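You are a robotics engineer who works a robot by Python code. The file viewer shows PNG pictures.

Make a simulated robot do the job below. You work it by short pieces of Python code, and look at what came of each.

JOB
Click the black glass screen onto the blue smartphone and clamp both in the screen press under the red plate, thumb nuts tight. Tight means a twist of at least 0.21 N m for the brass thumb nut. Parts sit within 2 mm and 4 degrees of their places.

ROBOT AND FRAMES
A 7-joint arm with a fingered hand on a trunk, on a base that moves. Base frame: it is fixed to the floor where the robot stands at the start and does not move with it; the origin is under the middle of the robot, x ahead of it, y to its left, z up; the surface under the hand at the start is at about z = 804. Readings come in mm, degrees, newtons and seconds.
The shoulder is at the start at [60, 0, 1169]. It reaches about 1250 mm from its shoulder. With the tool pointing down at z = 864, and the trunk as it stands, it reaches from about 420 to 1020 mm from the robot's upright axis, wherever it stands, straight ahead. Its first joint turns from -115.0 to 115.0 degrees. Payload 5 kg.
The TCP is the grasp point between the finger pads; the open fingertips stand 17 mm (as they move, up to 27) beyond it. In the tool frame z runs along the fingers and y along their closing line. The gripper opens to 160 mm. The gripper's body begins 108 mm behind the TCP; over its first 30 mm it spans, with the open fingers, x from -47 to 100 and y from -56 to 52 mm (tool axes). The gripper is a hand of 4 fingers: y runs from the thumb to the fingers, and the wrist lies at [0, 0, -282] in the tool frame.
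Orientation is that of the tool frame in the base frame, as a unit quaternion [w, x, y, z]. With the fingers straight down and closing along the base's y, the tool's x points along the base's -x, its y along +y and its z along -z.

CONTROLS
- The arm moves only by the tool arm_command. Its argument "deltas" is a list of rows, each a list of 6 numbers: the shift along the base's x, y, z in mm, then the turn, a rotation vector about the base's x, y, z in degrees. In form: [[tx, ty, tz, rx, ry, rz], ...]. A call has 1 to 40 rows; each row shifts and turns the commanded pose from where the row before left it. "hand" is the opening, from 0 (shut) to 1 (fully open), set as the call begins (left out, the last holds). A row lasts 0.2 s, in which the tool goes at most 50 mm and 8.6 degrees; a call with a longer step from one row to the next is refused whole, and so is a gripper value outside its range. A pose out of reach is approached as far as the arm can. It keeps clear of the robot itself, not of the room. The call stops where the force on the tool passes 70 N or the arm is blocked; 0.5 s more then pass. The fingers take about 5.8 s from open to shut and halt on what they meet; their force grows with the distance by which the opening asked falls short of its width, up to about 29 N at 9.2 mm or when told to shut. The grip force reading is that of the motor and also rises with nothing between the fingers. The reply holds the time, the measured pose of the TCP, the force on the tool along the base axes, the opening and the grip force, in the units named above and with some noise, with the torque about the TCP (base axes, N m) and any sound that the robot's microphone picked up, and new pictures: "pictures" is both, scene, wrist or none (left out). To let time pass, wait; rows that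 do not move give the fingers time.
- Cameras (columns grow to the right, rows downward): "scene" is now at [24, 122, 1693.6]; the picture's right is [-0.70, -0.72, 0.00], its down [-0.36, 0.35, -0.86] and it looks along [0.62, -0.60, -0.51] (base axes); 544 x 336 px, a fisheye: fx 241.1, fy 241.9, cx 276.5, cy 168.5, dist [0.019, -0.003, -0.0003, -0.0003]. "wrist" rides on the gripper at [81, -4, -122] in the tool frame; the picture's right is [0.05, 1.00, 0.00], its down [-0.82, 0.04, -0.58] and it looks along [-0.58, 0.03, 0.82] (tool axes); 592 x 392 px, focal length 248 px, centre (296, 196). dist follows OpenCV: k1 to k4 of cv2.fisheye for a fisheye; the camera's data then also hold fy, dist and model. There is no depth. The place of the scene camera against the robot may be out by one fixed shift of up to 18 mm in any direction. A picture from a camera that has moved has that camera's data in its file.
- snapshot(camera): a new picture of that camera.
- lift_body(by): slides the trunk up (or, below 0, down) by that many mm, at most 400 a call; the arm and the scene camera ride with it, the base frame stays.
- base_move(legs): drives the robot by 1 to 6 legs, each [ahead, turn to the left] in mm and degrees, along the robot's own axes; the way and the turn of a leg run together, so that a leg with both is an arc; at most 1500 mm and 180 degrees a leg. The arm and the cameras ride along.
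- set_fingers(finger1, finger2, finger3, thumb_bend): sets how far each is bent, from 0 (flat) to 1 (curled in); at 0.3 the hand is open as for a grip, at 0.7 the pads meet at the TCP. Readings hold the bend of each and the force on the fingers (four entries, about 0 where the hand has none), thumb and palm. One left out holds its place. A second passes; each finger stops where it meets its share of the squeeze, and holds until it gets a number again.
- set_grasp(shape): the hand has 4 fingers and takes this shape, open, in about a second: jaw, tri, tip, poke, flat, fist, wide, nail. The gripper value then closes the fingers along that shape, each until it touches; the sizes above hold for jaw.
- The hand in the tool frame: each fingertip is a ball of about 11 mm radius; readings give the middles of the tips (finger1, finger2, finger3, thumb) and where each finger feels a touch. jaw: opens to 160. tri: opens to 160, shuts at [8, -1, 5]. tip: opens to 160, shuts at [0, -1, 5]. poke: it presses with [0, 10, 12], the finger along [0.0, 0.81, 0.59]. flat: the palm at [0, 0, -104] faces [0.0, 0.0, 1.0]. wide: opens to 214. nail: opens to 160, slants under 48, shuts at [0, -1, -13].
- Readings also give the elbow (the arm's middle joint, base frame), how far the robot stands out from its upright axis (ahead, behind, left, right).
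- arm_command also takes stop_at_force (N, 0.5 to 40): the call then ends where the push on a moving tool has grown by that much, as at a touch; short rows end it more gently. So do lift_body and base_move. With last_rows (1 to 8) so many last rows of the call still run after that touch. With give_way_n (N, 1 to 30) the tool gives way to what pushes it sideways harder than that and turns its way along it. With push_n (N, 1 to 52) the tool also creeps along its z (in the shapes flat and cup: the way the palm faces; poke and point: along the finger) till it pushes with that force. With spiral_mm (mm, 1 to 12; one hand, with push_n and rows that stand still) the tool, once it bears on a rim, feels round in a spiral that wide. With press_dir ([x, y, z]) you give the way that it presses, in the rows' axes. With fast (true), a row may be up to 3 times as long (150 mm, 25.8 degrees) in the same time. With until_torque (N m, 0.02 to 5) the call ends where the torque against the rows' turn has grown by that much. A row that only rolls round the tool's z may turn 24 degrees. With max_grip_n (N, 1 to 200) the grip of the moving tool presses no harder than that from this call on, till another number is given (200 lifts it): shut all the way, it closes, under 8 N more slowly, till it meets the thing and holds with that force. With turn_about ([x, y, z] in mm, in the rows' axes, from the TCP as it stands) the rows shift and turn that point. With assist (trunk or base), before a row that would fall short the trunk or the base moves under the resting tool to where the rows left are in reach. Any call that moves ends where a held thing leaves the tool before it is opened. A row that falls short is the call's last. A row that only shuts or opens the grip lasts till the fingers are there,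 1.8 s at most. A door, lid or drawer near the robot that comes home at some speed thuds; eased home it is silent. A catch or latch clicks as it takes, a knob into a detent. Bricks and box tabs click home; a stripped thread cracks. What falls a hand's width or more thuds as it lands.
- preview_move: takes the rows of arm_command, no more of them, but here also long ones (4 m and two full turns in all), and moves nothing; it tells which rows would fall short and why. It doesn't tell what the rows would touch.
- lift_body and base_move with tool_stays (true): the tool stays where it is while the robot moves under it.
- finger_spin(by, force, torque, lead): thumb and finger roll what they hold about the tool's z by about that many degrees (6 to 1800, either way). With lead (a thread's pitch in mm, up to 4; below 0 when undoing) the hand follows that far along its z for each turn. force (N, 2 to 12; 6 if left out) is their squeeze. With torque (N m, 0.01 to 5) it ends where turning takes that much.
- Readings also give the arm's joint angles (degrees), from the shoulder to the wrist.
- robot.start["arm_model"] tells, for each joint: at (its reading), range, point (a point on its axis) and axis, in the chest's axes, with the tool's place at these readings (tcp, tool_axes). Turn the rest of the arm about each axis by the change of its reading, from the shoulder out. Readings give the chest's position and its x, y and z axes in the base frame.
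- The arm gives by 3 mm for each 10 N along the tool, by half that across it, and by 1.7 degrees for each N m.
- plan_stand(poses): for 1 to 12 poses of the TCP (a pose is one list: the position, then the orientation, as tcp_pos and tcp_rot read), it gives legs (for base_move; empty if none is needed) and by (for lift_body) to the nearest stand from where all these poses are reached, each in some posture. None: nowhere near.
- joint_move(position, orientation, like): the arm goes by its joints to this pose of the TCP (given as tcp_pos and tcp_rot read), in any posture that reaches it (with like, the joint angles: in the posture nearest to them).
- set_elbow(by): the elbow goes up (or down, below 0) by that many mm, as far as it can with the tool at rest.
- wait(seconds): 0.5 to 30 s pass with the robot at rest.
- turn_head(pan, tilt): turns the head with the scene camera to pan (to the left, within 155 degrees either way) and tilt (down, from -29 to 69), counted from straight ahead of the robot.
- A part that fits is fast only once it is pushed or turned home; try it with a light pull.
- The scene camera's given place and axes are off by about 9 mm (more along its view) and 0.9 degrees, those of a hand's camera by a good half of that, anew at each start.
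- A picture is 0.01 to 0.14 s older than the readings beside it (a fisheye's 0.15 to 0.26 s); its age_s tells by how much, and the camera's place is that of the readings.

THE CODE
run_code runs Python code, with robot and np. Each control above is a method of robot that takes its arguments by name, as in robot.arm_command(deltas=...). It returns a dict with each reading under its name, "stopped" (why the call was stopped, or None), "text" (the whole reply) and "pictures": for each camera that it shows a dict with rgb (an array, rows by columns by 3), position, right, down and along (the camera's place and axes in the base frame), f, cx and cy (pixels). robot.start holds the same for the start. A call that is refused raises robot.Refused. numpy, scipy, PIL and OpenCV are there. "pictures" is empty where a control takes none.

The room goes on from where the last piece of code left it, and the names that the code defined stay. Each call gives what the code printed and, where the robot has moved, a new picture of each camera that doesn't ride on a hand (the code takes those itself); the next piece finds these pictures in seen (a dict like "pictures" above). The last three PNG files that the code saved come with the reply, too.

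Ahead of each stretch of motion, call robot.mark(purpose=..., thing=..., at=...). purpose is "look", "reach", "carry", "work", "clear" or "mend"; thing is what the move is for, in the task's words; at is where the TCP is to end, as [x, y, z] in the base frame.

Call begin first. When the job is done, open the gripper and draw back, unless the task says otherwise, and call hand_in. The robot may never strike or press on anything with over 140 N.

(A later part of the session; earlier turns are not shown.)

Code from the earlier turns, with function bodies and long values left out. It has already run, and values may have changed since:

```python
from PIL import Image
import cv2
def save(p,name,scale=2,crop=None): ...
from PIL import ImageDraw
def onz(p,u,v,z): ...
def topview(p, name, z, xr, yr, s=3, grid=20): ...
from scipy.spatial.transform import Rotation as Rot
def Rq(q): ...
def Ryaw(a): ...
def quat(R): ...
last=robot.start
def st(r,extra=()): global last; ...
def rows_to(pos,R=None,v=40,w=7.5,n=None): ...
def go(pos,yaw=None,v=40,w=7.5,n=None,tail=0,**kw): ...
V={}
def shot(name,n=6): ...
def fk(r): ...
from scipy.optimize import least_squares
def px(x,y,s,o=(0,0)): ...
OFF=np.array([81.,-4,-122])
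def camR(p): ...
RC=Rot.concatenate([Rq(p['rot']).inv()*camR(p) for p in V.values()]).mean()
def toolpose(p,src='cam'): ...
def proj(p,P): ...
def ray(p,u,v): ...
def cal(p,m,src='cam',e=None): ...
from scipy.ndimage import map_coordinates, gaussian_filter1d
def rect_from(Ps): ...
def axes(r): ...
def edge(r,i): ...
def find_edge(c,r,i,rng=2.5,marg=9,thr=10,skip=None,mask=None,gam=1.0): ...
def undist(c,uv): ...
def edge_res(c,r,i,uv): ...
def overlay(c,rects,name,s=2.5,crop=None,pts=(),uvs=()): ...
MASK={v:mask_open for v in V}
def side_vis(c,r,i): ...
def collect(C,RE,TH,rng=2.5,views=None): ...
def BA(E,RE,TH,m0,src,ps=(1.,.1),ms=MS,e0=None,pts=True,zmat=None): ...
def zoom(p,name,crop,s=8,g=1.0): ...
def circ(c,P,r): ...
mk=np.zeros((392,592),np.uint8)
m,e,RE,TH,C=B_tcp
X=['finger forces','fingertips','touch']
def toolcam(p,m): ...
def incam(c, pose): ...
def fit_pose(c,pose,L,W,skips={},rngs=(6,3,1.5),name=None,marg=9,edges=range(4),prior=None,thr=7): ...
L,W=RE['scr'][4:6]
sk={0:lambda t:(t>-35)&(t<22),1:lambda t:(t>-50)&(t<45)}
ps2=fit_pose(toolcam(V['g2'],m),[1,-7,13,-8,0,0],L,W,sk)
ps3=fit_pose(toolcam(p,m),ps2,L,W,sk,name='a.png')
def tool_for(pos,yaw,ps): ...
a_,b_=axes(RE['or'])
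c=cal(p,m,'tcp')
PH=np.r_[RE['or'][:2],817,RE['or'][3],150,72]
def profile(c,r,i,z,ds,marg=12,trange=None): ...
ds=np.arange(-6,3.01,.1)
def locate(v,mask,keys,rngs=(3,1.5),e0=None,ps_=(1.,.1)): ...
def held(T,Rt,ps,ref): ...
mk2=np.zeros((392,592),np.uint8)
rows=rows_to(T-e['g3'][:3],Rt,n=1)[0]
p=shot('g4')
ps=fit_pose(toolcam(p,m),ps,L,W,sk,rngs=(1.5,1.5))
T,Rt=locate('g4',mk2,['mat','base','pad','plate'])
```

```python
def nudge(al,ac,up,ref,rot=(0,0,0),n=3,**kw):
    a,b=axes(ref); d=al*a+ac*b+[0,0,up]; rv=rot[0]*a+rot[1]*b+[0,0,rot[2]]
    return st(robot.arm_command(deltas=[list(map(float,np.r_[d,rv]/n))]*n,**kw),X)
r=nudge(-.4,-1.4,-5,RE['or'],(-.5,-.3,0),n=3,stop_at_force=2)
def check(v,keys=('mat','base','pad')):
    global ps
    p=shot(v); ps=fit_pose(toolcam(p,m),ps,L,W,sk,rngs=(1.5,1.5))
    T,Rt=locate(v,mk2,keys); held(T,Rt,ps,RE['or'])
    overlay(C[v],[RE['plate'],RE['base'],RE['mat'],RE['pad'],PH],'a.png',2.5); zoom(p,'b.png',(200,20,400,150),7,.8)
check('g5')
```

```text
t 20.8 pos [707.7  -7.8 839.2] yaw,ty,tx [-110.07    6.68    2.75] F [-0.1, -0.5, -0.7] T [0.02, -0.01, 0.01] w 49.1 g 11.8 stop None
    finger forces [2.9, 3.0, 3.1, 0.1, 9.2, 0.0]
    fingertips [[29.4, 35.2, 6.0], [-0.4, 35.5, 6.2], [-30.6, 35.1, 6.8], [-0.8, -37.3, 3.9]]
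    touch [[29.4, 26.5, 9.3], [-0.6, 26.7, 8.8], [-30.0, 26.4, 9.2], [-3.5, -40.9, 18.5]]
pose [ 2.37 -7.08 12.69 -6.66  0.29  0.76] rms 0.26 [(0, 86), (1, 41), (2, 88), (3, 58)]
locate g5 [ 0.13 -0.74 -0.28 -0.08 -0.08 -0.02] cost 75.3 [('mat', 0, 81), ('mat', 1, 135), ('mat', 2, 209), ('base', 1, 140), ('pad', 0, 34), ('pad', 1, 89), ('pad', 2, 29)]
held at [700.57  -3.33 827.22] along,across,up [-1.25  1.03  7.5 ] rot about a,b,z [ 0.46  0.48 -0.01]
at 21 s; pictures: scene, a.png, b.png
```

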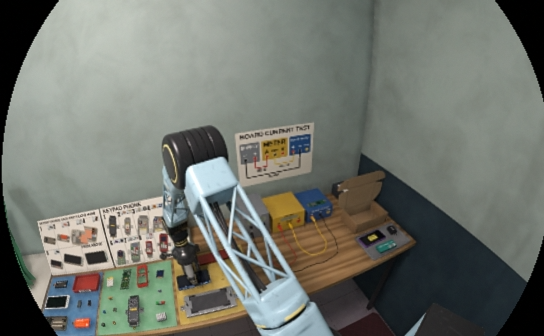

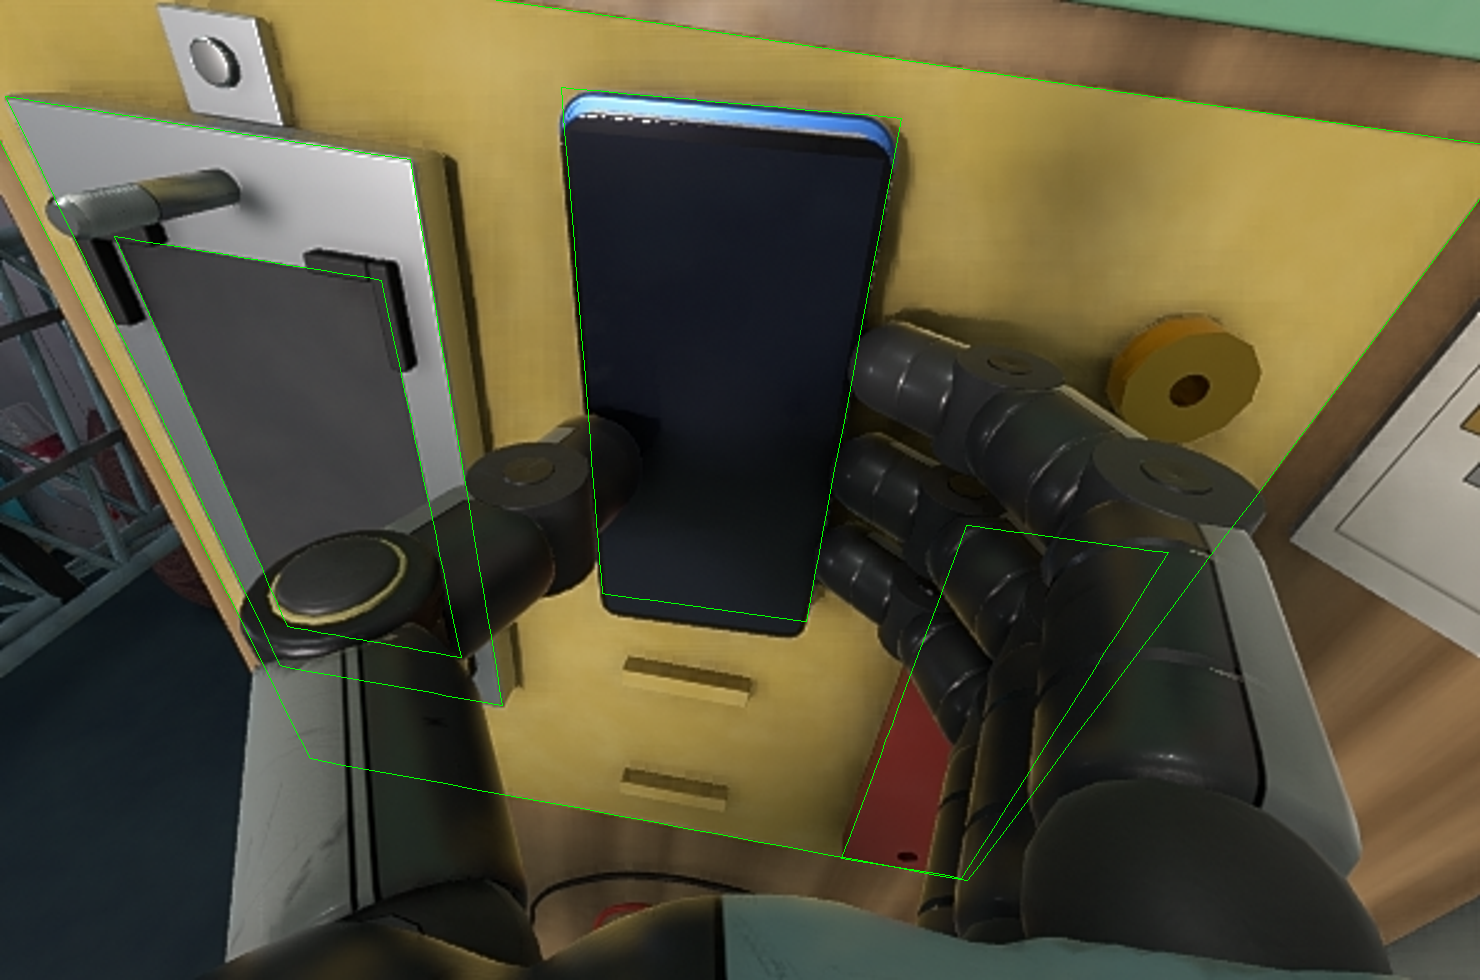

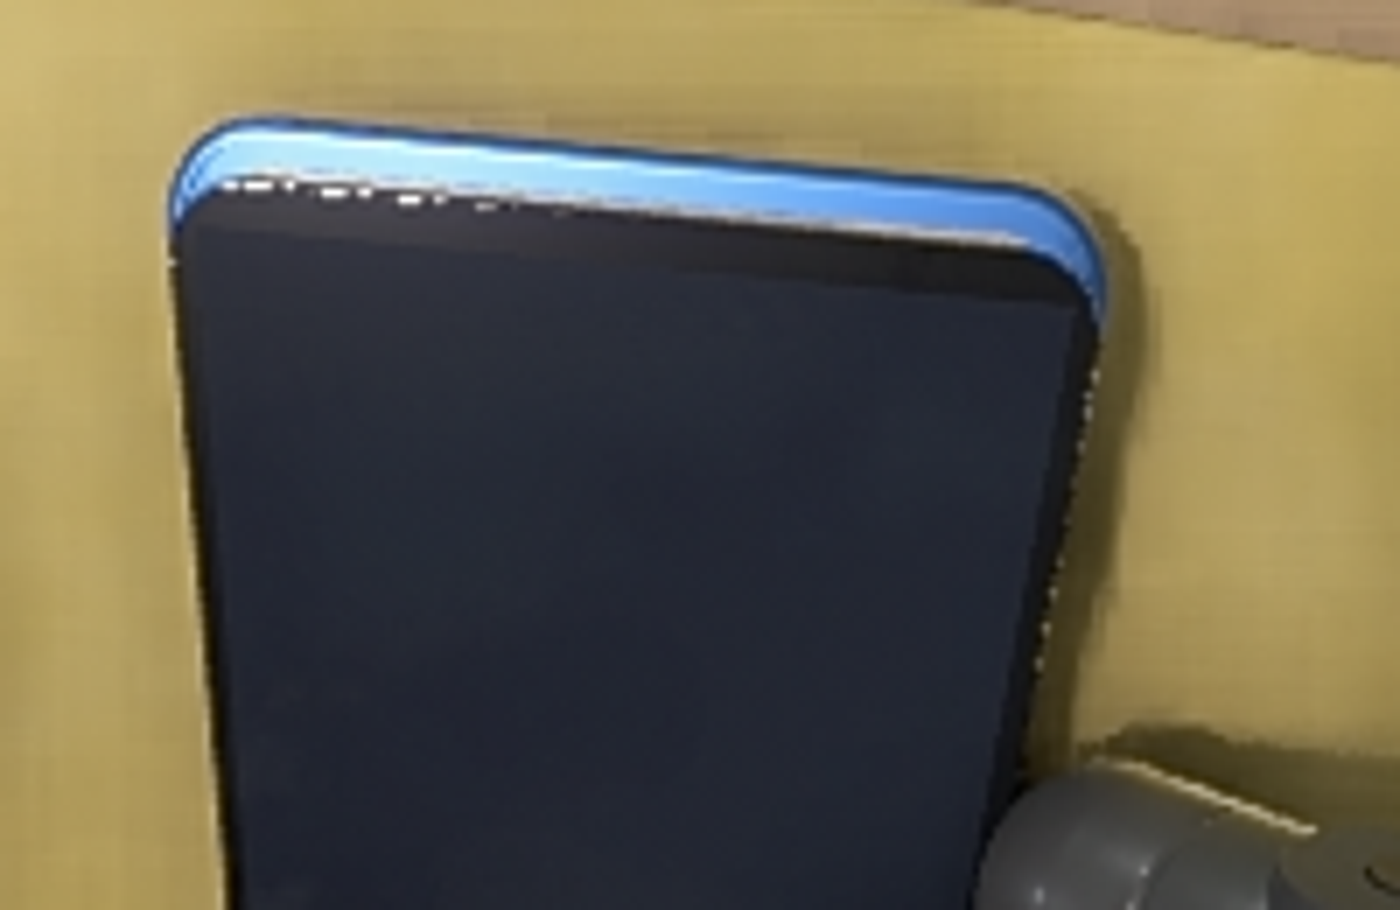

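```python
r=nudge(1.0,-1.1,-2.5,RE['or'],n=3,stop_at_force=2); check('g6')
```

```text
t 21.7 pos [706.5  -7.1 837.1] yaw,ty,tx [-110.07    6.68    2.75] F [0.3, 0.6, 1.2] T [-0.02, -0.02, 0.0] w 49.1 g 11.9 stop None
    finger forces [3.1, 3.1, 3.4, 0.0, 9.1, 0.0]
    fingertips [[30.0, 35.7, 6.4], [-0.4, 35.5, 6.2], [-30.6, 35.1, 6.8], [-0.8, -37.3, 3.9]]
    touch [[29.8, 27.7, 9.0], [-0.3, 27.3, 9.9], [-30.2, 26.9, 10.3], [-3.3, -41.0, 18.1]]
pose [ 2.41 -7.04 12.31 -6.51  0.52  0.69] rms 0.38 [(0, 87), (1, 40), (2, 93), (3, 58)]
locate g6 [ 1.35 -0.06 -0.16 -0.07 -0.1  -0.02] cost 78.4 [('mat', 0, 79), ('mat', 1, 131), ('mat', 2, 217), ('base', 1, 128), ('pad', 0, 33), ('pad', 1, 86), ('pad', 2, 29)]
held at [700.7   -1.94 825.6 ] along,across,up [0.09 0.66 5.88] rot about a,b,z [0.59 0.74 0.05]
at 22 s; pictures: scene, a.png, b.png
```

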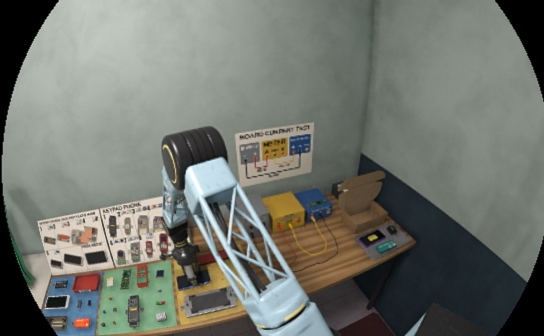

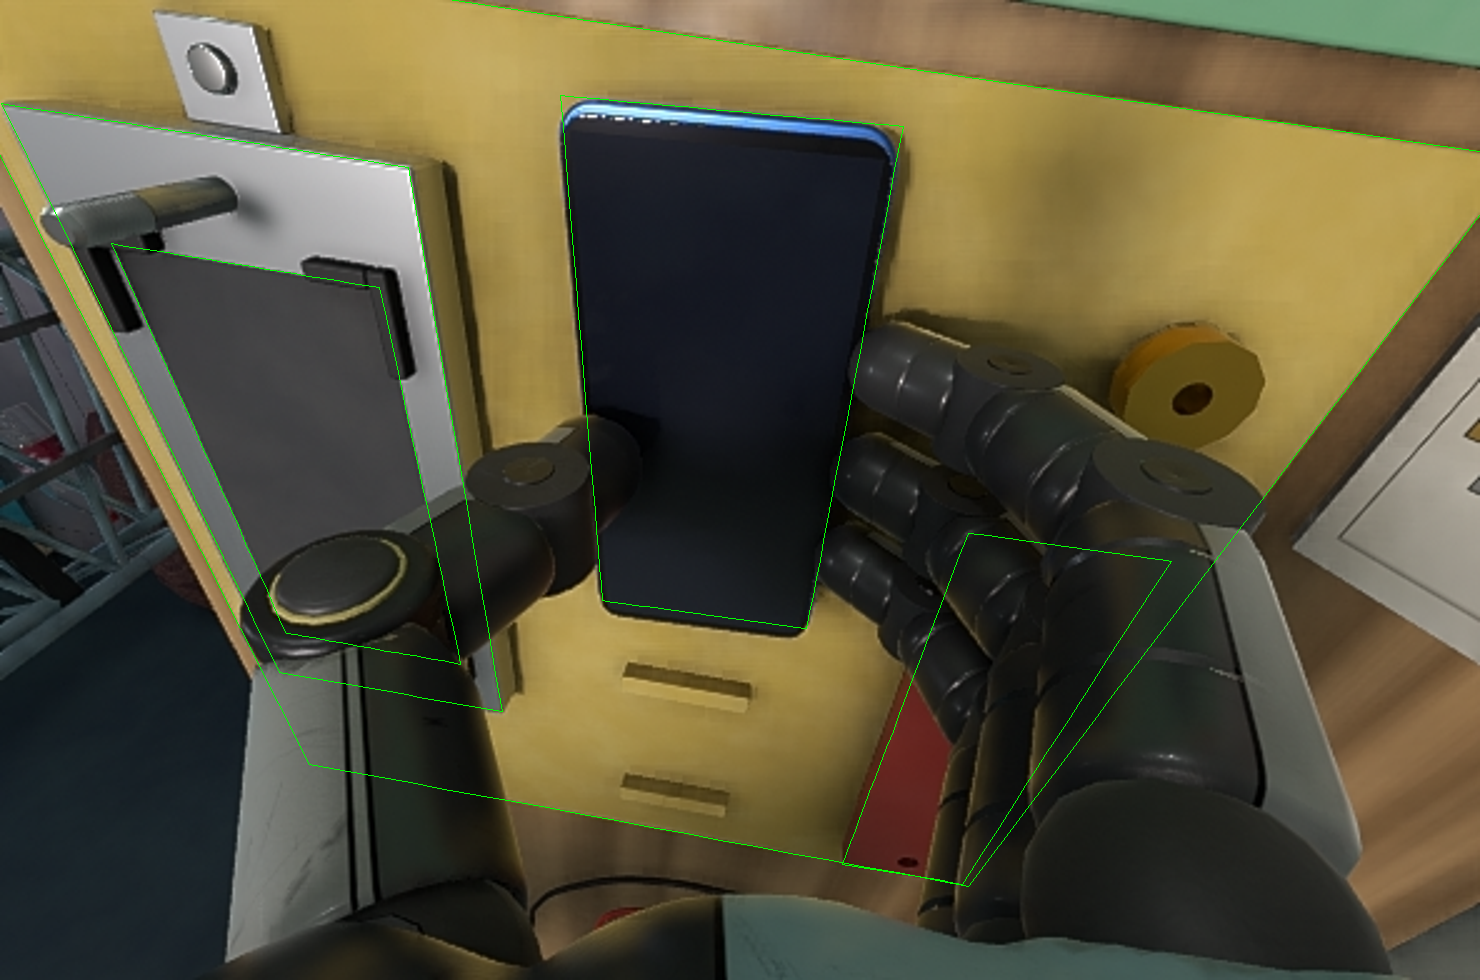

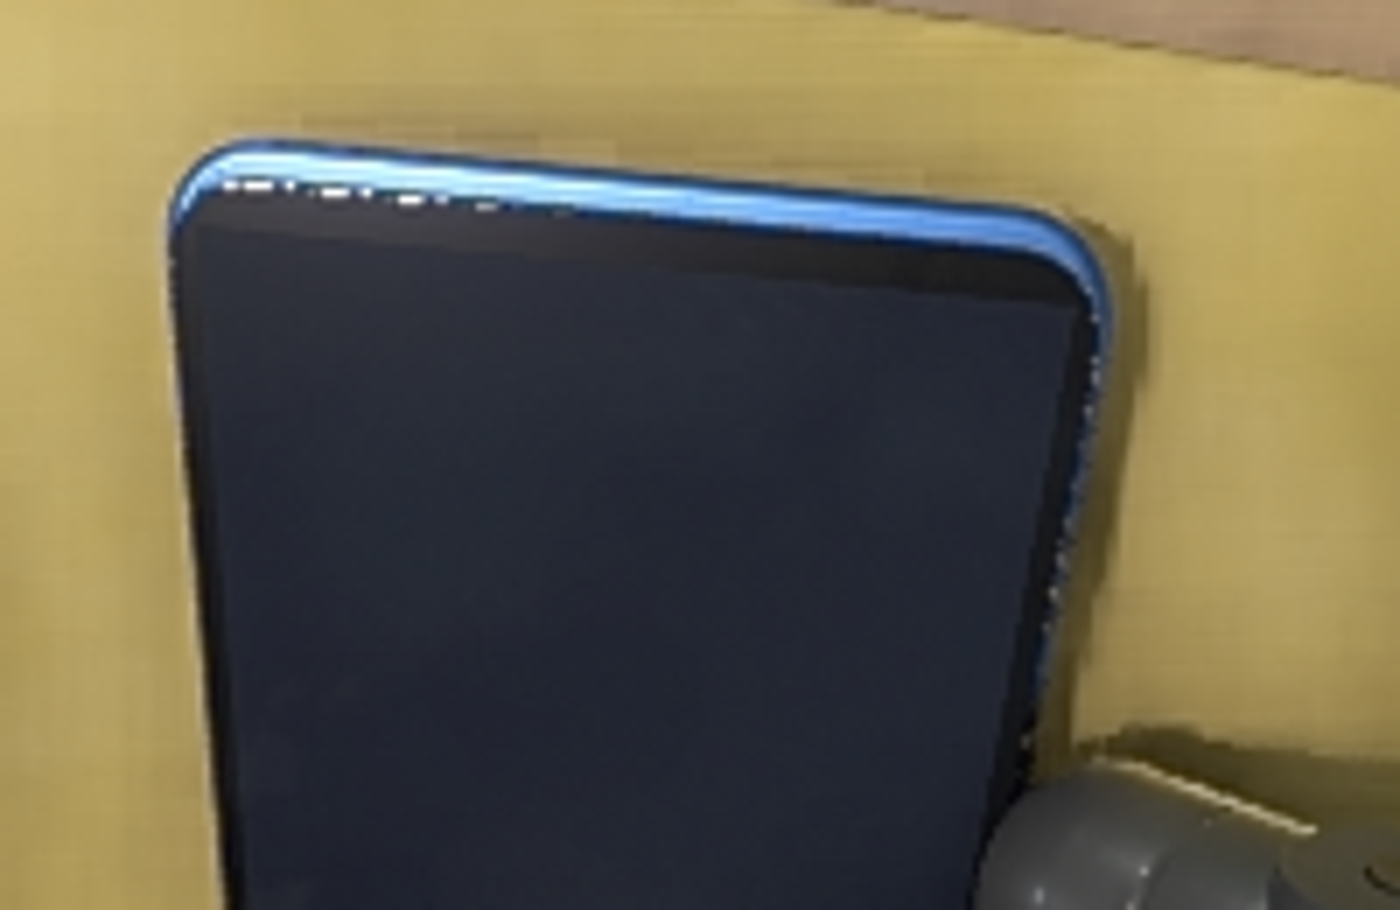

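```python
Rt=Rq(last['tcp_rot']); piv=Rt.apply([0,27,9]); a_,b_=axes(RE['or'])
ang=-4.5; dR=Rot.from_rotvec(ang*a_,degrees=True); d=piv-dR.apply(piv); print(d@a_,d@b_,d[2])
r=nudge(d@a_,d@b_-.3,d[2]-.5,RE['or'],(ang,-.3,0),n=6,stop_at_force=2.5); check('g7')
```

```text
-1.4686639725780295e-15 -0.8875088415482869 -2.0506563113340803
t 22.9 pos [706.5  -6.1 835.3] yaw,ty,tx [-109.9     5.1     1.88] F [-0.5, -0.8, 1.5] T [0.0, 0.03, 0.03] w 49.1 g 12.1 stop stopped in row 4: the force on the tool changed by as much as was asked; the commanded pose now lies on the row's line, as far along as the tool got
    finger forces [3.1, 3.0, 3.3, 0.1, 10.1, 0.1]
    fingertips [[30.0, 35.7, 6.4], [-0.4, 35.5, 6.2], [-30.6, 35.1, 6.8], [-0.8, -37.3, 3.9]]
    touch [[29.1, 27.8, 10.2], [0.4, 26.9, 10.2], [-29.8, 27.4, 9.6], [-2.7, -41.2, 17.6]]
pose [ 2.49 -6.98 12.34 -6.24  0.43  0.73] rms 0.4 [(0, 74), (1, 41), (2, 93), (3, 58)]
locate g7 [ 0.97 -0.91  0.07 -0.04 -0.04 -0.01] cost 79.4 [('mat', 0, 82), ('mat', 1, 130), ('mat', 2, 215), ('base', 1, 124), ('pad', 0, 32), ('pad', 1, 87), ('pad', 2, 31)]
held at [700.69  -1.91 823.74] along,across,up [0.12 0.64 4.02] rot about a,b,z [-0.85  0.41  0.14]
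at 23 s; pictures: scene, a.png, b.png
```

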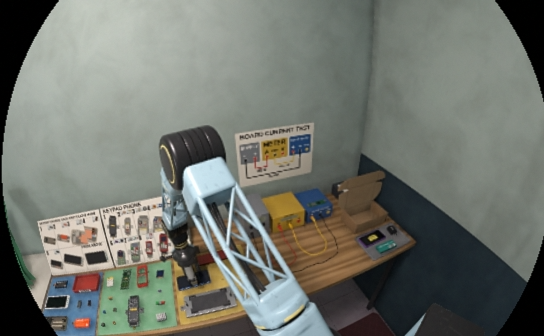

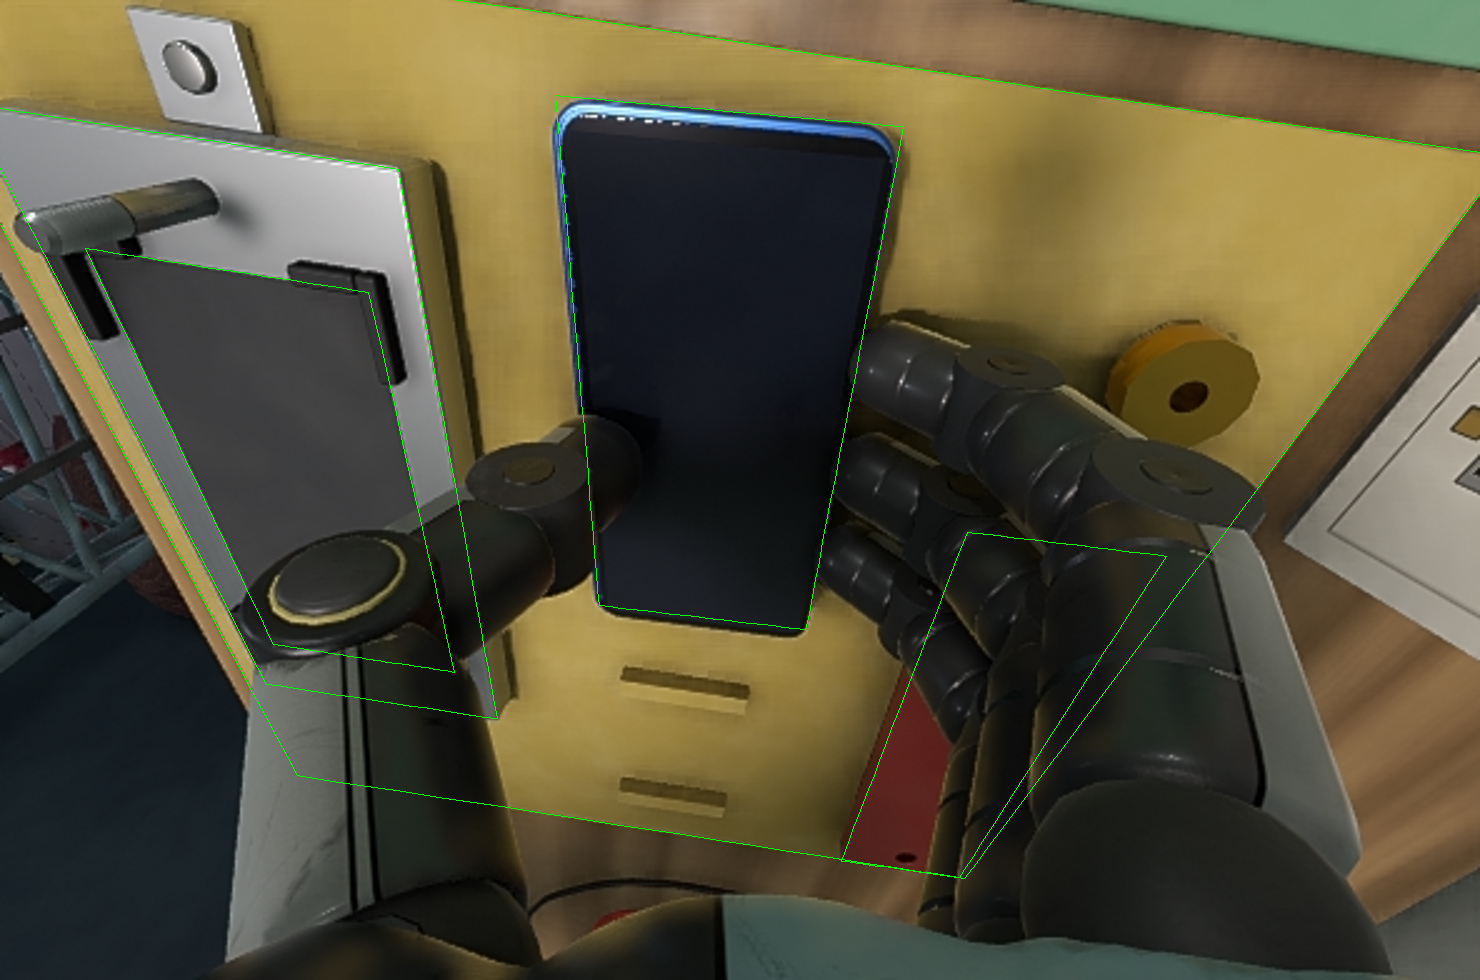

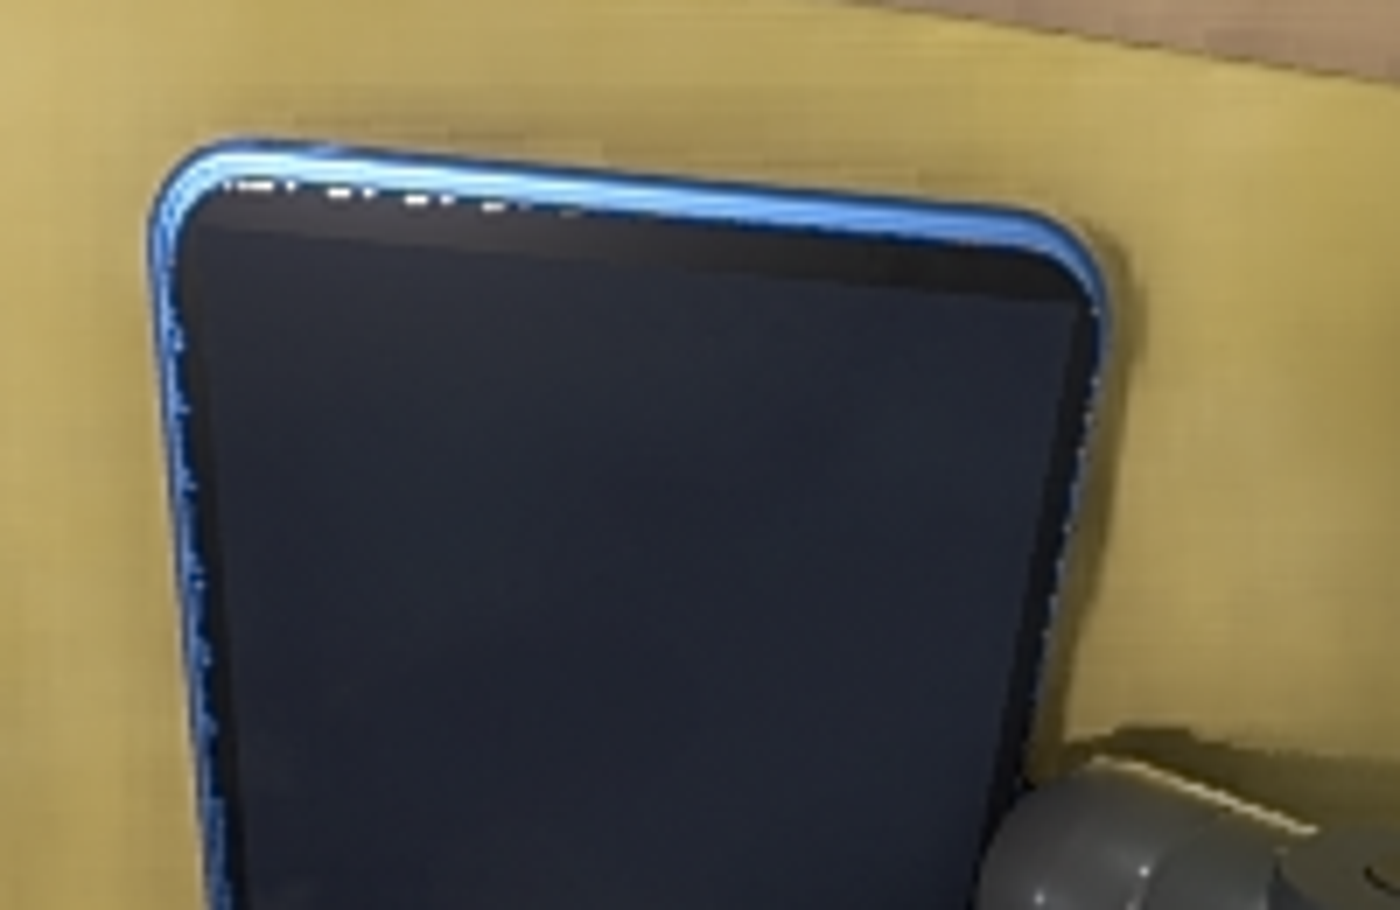

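```python
ds=np.arange(-7,4.01,.5)
for v in ('g3','g7'):
    print(v)
    for i,tr in ((0,(40,66)),(1,(40,66)),(1,(15,40)),(2,(-25,25))):
        if v=='g3': tr=(5,22)
        pr=profile(C[v],PH,i,818,ds,trange=tr)
        if pr is not None: print(i,tr,'R',pr[:,0].astype(int),'\n           B',pr[:,2].astype(int))
print(ds); print((C['g7']['position']-PH[:3])@np.array([a_,b_,[0,0,1]]).T)
```

```text
g3
0 (5, 22) R [106 105  95  72  65  68  91 161 141  79  64  65  57  42  40  46  54  61  64  70  94 124 142] 
           B [192 196 198 189 189 179 173 216 199 166 177 184 168 133  99  66  41  29  24  24  38  57  66]
1 (5, 22) R [191 190 189 191 190 190 191 198 213 197 188 188 157 106  90  81 133 152 152 150 150 150 151] 
           B [248 248 247 249 249 248 244 242 249 244 247 252 236 207 175 120 118 100  83  76  74  73  73]
1 (5, 22) R [191 190 189 191 190 190 191 198 213 197 188 188 157 106  90  81 133 152 152 150 150 150 151] 
           B [248 248 247 249 249 248 244 242 249 244 247 252 236 207 175 120 118 100  83  76  74  73  73]
g7
0 (40, 66) R [ 20  20  20  20  20  20  20  20  20  14  12  11  11  27  50  58  62  66  73  92 115 130 136] 
           B [32 32 32 32 32 32 32 32 30 21 16 16 17 34 48 40 31 26 27 38 52 59 61]
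1 (40, 66) R [ 23  23  23  24  24  24  24  25  24  21  20  17  17  29  63  65  81 143 156 156 157 157 157] 
           B [ 34  34  34  35  35  35  34  34  31  26  26  33  54  93 140 124  94 104  84  73  71  71  71]
1 (15, 40) R [ 19  19  19  19  19  19  19  20  17  11  10   8  14  21  40  53  79 137 149 148 148 148 148] 
           B [30 30 30 30 30 30 30 29 24 17 18 25 45 68 92 88 78 96 81 69 66 66 66]
2 (-25, 25) R [ 28  29  31  34  35  36  37  38  50  58 122 133 109  43  88 132 137 138 141 145 148 151 155] 
           B [ 39  38  38  37  37  39  40  45  75 122 224 238 206 105  86  82  67  65  66  67  68  70  71]
[-7.  -6.5 -6.  -5.5 -5.  -4.5 -4.  -3.5 -3.  -2.5 -2.  -1.5 -1.  -0.5  0.   0.5  1.   1.5  2.   2.5  3.   3.5  4. ]
[ 85.42  14.9  147.79]
at 23 s; pictures: none, as the robot has not moved
```

```python
print(last['bend']); b0=last['bend'][1]-.04
r=st(robot.set_fingers(finger1=b0,finger2=b0,finger3=b0),X+['bend']); check('g8')
def prof(v,ref=None):
    for i,tr in ((0,(45,66)),(1,(40,66)),(1,(-66,-50)),(2,(-25,25))):
        pr=profile(C[v],PH if ref is None else ref,i,818,ds,trange=tr)
        if pr is not None: print(i,tr,'R',pr[:,0].astype(int),'\n           B',pr[:,2].astype(int))
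prof('g8')
```

```text
[0.57, 0.58, 0.58, 0.58]
t 23.8 pos [706.6  -6.2 835.3] yaw,ty,tx [-109.95    4.74    1.58] F [-0.9, -0.1, 0.2] T [0.03, 0.04, 0.0] w 70.2 g 0.2 stop None
    finger forces [0.1, 0.1, 0.0, 0.0, 1.2, 0.0]
    fingertips [[29.8, 42.0, 5.9], [-0.6, 42.6, 5.2], [-29.5, 41.6, 6.8], [-0.8, -37.3, 3.9]]
    touch [None, None, None, [0.9, -39.4, 16.9]]
    bend [0.54, 0.54, 0.54, 0.57]
pose [ 2.67 -7.13 12.66 -4.98  0.33  0.5 ] rms 0.22 [(0, 72), (1, 14), (2, 96), (3, 58)]
locate g8 [ 0.95 -0.64  0.19 -0.04 -0.01  0.04] cost 81.0 [('mat', 0, 84), ('mat', 1, 127), ('mat', 2, 217), ('base', 1, 120), ('pad', 0, 32), ('pad', 1, 87), ('pad', 2, 31)]
held at [700.74  -1.58 823.48] along,across,up [0.44 0.57 3.76] rot about a,b,z [-0.01  0.14  0.36]
0 (45, 66) R [ 21  21  21  21  21  21  22  20  14  13  11  15  41  35  44  63  70  73  80 105 130 141 146] 
           B [34 34 34 33 33 33 33 28 19 17 20 35 74 66 55 47 35 29 29 45 61 65 66]
1 (40, 66) R [ 25  25  24  24  24  24  24  25  25  25  22  20  15  18  63  72  80 146 160 160 160 160 161] 
           B [ 36  36  36  36  36  36  36  35  35  32  27  28  35  63 128 129  93 107  87  74  72  72  73]
1 (-66, -50) R [30 30 30 29 30 30 30 28 24 21 21 27 33 28 30 45 74 98 96 89 82 74 66] 
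           B [39 39 39 39 39 38 38 35 31 29 33 44 56 51 47 48 60 69 57 46 40 35 32]
2 (-25, 25) R [ 28  29  30  34  34  35  37  38  45  35  86 143 111  42  92 134 139 141 144 148 152 155 158] 
           B [ 39  39  39  39  36  37  38  41  56  73 164 238 206 105  92  83  69  66  67  69  70  71  73]
at 24 s; pictures: scene, a.png, b.png
```

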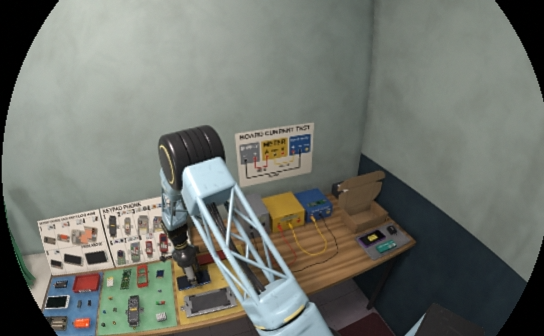

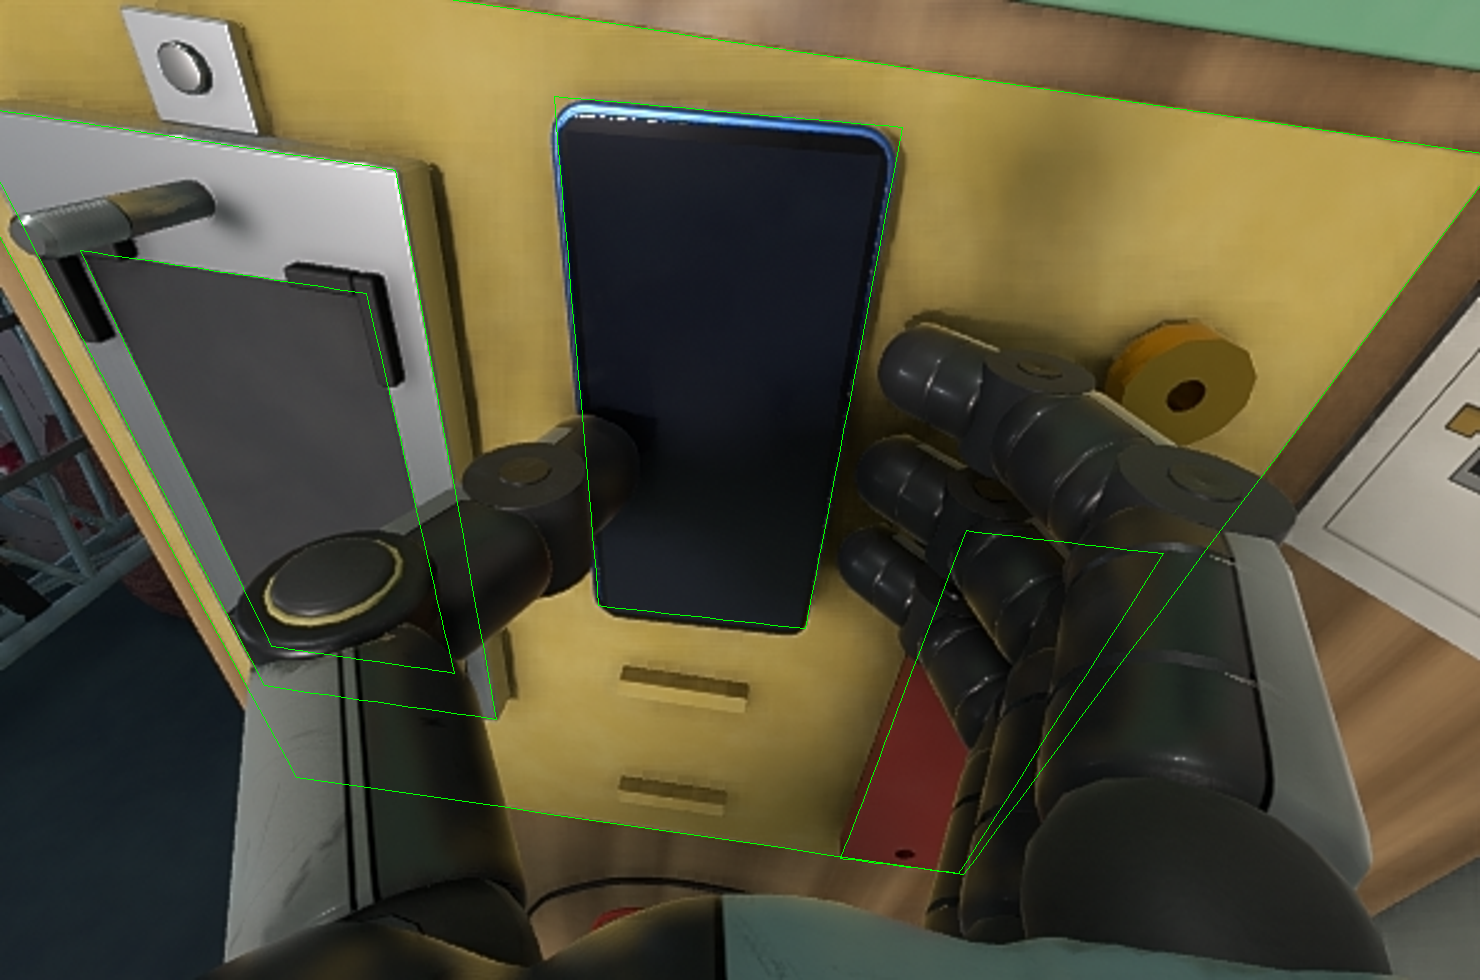

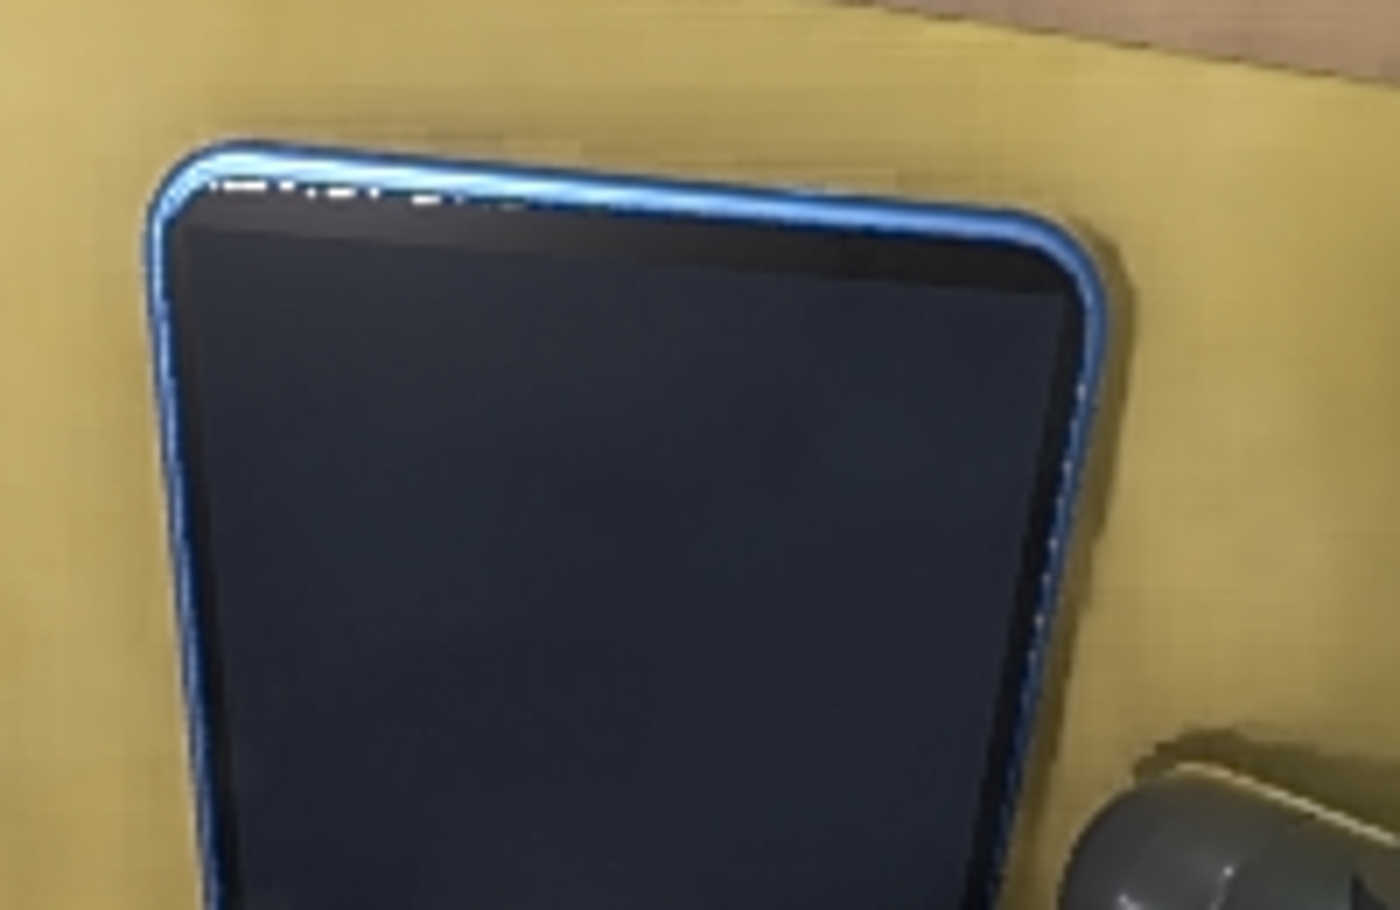

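```python
robot.mark(purpose='work',thing='black glass screen',at=[700,-2,840])
st(robot.arm_command(deltas=[[0,0,4,0,0,0],[0,0,7,-.3,-.8,0]]))
go([700.3,-2,848],-110.7,n=6,hand=0.15)
r=go([700.3,-2,830],None,v=1.5,stop_at_force=20); print(r['text'])
p=shot('p1'); save(p,'a.png',2.5)
```

```text
t 24.7 pos [705.2  -6.5 846.2] yaw,ty,tx [-109.92    3.65    1.22] F [0.0, 0.3, -0.4] T [0.01, -0.02, 0.02] w 69.4 g 0.0 stop None
t 26.3 pos [702.9   0.  848.3] yaw,ty,tx [-110.78    0.12   -0.22] F [0.6, 0.8, 0.0] T [-0.02, -0.03, -0.01] w 25.0 g 0.0 stop None
t 29.5 pos [701.5  -3.  840.8] yaw,ty,tx [-110.78    0.09   -0.07] F [0.9, 1.2, 4.2] T [0.09, 0.03, 0.0] w 23.1 g 0.0 stop stopped in row 13: the force on the tool changed by as much as was asked; the commanded pose now lies on the row's line, as far along as the tool got
    heard snap
time: 29.5
tcp_pos: [701.5, -3.0, 840.8]
tcp_rot: [0.0, 0.823, 0.568, -0.001]
ft_force: [0.9, 1.2, 4.2]
ft_torque: [0.09, 0.03, 0.0]
gripper_width: 23.1
grip_force: 0.0
shape: jaw
bend: [0.64, 0.64, 0.64, 0.64]
finger forces: [1.0, 0.5, 0.1, 0.0, 1.5, 0.0]
fingertips: [[30.1, 23.4, 6.9], [0.0, 23.1, 6.8], [-30.4, 22.6, 7.4], [-0.5, -25.4, 4.2]]
touch: [[31.7, 21.7, 18.5], [2.0, 21.2, 18.9], -, [2.8, -28.5, 18.9]]
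joint angles: [2.6, 44.0, 3.1, 106.7, -4.5, 29.6, 24.2]
elbow: [437.8, -15.7, 1498.1]
joints allow a turn about the tool's z of: [200.0, -240.0]
trunk travel left (down, up): [-525.0, 465.0]
robot x, y, heading: [-1.4, 1.8, -0.0]
stands out: [783.0, 310.0, 350.0, 350.0]
chest position: [-0.1, 0.5, 1172.6]
chest axes: [[1.0, -0.0001, 0.0], [0.0001, 1.0, -0.0001], [0.0, 0.0001, 1.0]]
head pan, tilt: [-44.1, 30.4]
heard: snap
stopped in row 13: the force on the tool changed by as much as was asked; the commanded pose now lies on the row's line, as far along as the tool got
at 29 s; pictures: scene, a.png
```

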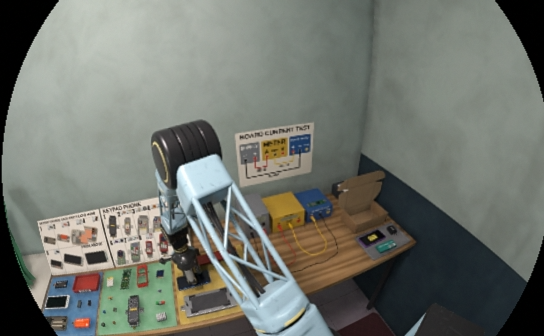

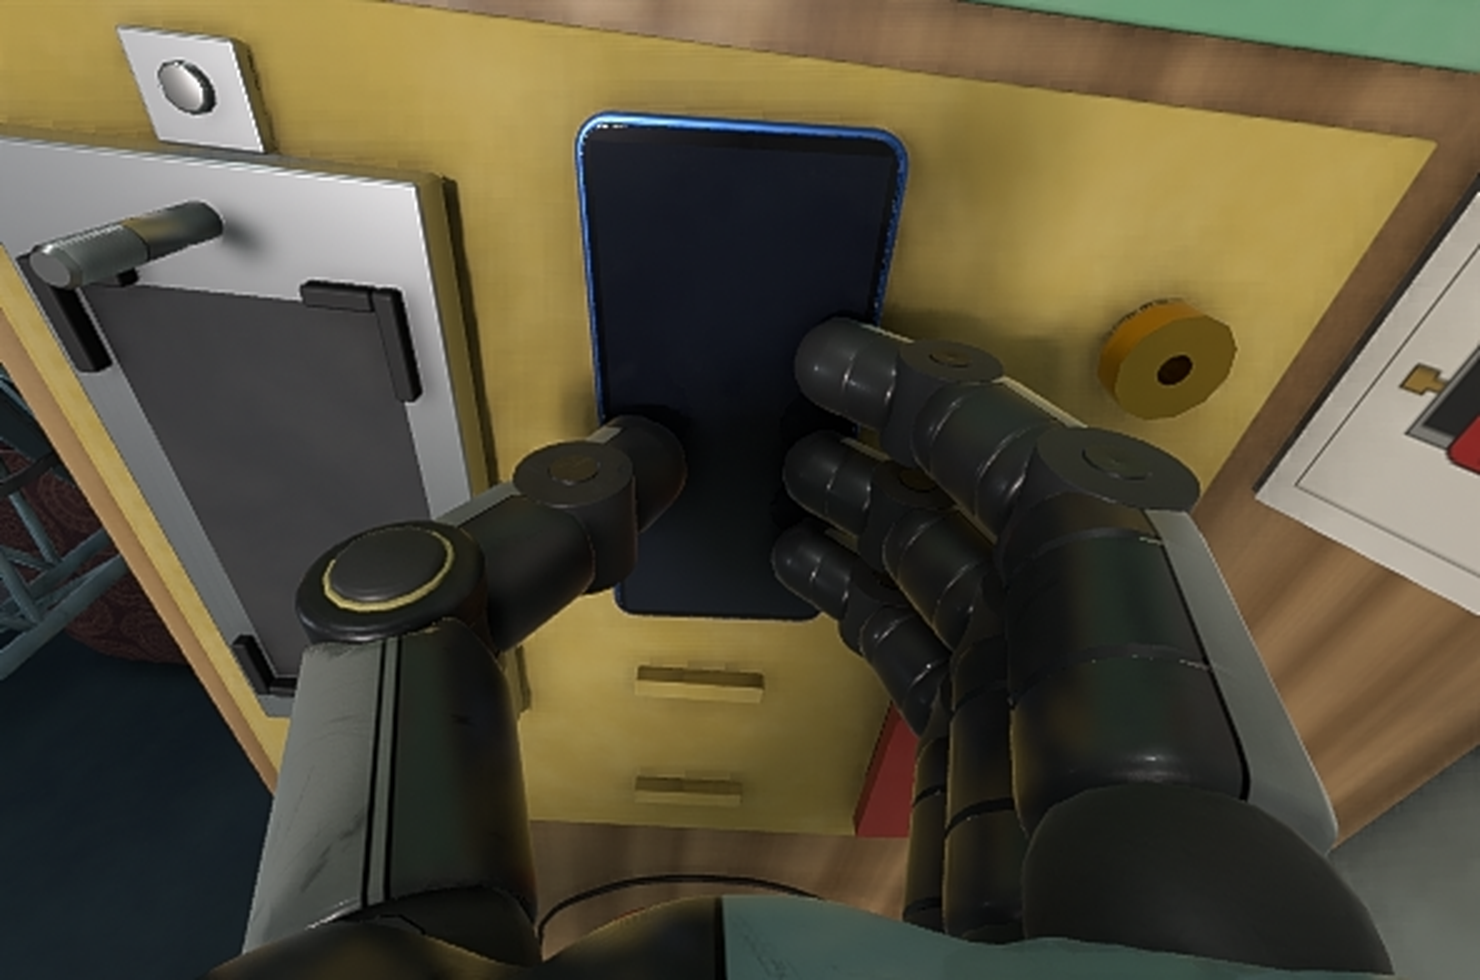

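```python
robot.mark(purpose='reach',thing='blue smartphone',at=[700,-2,825])
st(robot.arm_command(deltas=[[0,0,4,0,0,0]]))
st(robot.arm_command(deltas=[[0,0,1,0,0,0],[0,0,0,0,0,0]],hand=0.57),X)
if last['gripper_width']<88: st(robot.arm_command(deltas=[[0]*6]*2))
p=shot('p2'); mk3=mk.copy()
T,Rt=locate('p2',mk3,['mat','base','pad'])
sk={0:lambda t:(t>-30)&(t<15),1:lambda t:(t>-50)&(t<40)}
ps=fit_pose(toolcam(p,m),[1,-1,23.5,0,0,0],L,W,sk,rngs=(3,1.5,1),name='a.png'); held(T,Rt,ps,RE['or'])
def tri(o):
    A=np.zeros((3,3)); b=np.zeros(3)
    for v,uv in o.items():
        d=ray(C[v],*uv); M=(np.eye(3)-np.outer(d,d))/(C[v]['position'][2]-820)**2; A+=M; b+=M@C[v]['position']
    P=np.linalg.solve(A,b); return P,[np.round(proj(C[v],P)-uv,1) for v,uv in o.items()]
def loc(P,ref): a,b=axes(ref); d=P-ref[:3]; return np.array([d@a,d@b,P[2]])
def local_view(c,ref,z,ar,br,s=8):
    a,b=axes(ref); A,B=np.meshgrid(np.arange(ar[1],ar[0],-1/s),np.arange(br[0],br[1],1/s),indexing='ij')
    P=np.r_[ref[:2],z]+A[...,None]*a+B[...,None]*b; uv=np.nan_to_num(proj(c,P),nan=-9).astype(np.float32)
    im=cv2.remap((255*(c['rgbf']/255)**.7).astype(np.float32),uv[...,0],uv[...,1],cv2.INTER_CUBIC); I=Image.fromarray(np.clip(im,0,255).astype(np.uint8)); D=ImageDraw.Draw(I,'RGBA')
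    for x in range(int(np.ceil(ar[0]/5)*5),int(ar[1]),5): D.line([(0,(ar[1]-x)*s),(I.width,(ar[1]-x)*s)],fill=(0,255,255,50)); D.text((0,(ar[1]-x)*s),str(x),fill=(0,255,255,255))
    for y in range(int(np.ceil(br[0]/5)*5),int(br[1]),5): D.line([((y-br[0])*s,0),((y-br[0])*s,I.height)],fill=(0,255,255,50)); D.text(((y-br[0])*s,0),str(y),fill=(0,255,255,255))
    return np.array(I)
Image.fromarray(np.vstack([np.hstack([local_view(C[v],RE['pad'],823,(45,90),(10,55),10) for v in('v0','v2','p2')]),np.hstack([local_view(C[v],RE['pad'],823,(-90,-45),(10,55),10) for v in('v0','v3','v5')])])).save('b.png')
```

```text
t 30.2 pos [699.9  -2.9 843.4] yaw,ty,tx [-110.78    0.12   -0.22] F [0.1, 0.1, 0.1] T [0.0, 0.03, -0.05] w 24.2 g 0.0 stop None
t 31.1 pos [700.1  -2.9 843.5] yaw,ty,tx [-110.78    0.12   -0.22] F [0.2, 0.6, -0.5] T [-0.03, 0.0, 0.01] w 63.1 g 0.1 stop None
    finger forces [0.1, 0.1, 0.1, 0.0, 0.0, 0.1]
    fingertips [[30.2, 43.2, 5.3], [0.2, 43.0, 5.5], [-29.8, 42.7, 6.1], [0.1, -44.5, 4.2]]
    touch None
t 31.7 pos [700.1  -2.9 843.4] yaw,ty,tx [-110.78    0.12   -0.22] F [-0.1, 0.2, -0.3] T [0.01, -0.05, 0.0] w 89.9 g 0.1 stop None
locate p2 [ 1.15 -0.18  0.68  0.06 -0.01  0.06] cost 119.0 [('mat', 0, 85), ('mat', 1, 97), ('mat', 2, 250), ('mat', 3, 141), ('base', 1, 110), ('base', 3, 21), ('pad', 0, 13), ('pad', 1, 71), ('pad', 2, 33)]
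pose [ 1.53 -1.21 19.64  0.03  1.47 -0.14] rms 0.19 [(0, 86), (1, 48), (2, 80), (3, 58)]
held at [700.63  -1.28 824.43] along,across,up [0.69 0.36 4.71] rot about a,b,z [0.07 1.28 0.13]
at 32 s; pictures: scene, a.png, b.png
```

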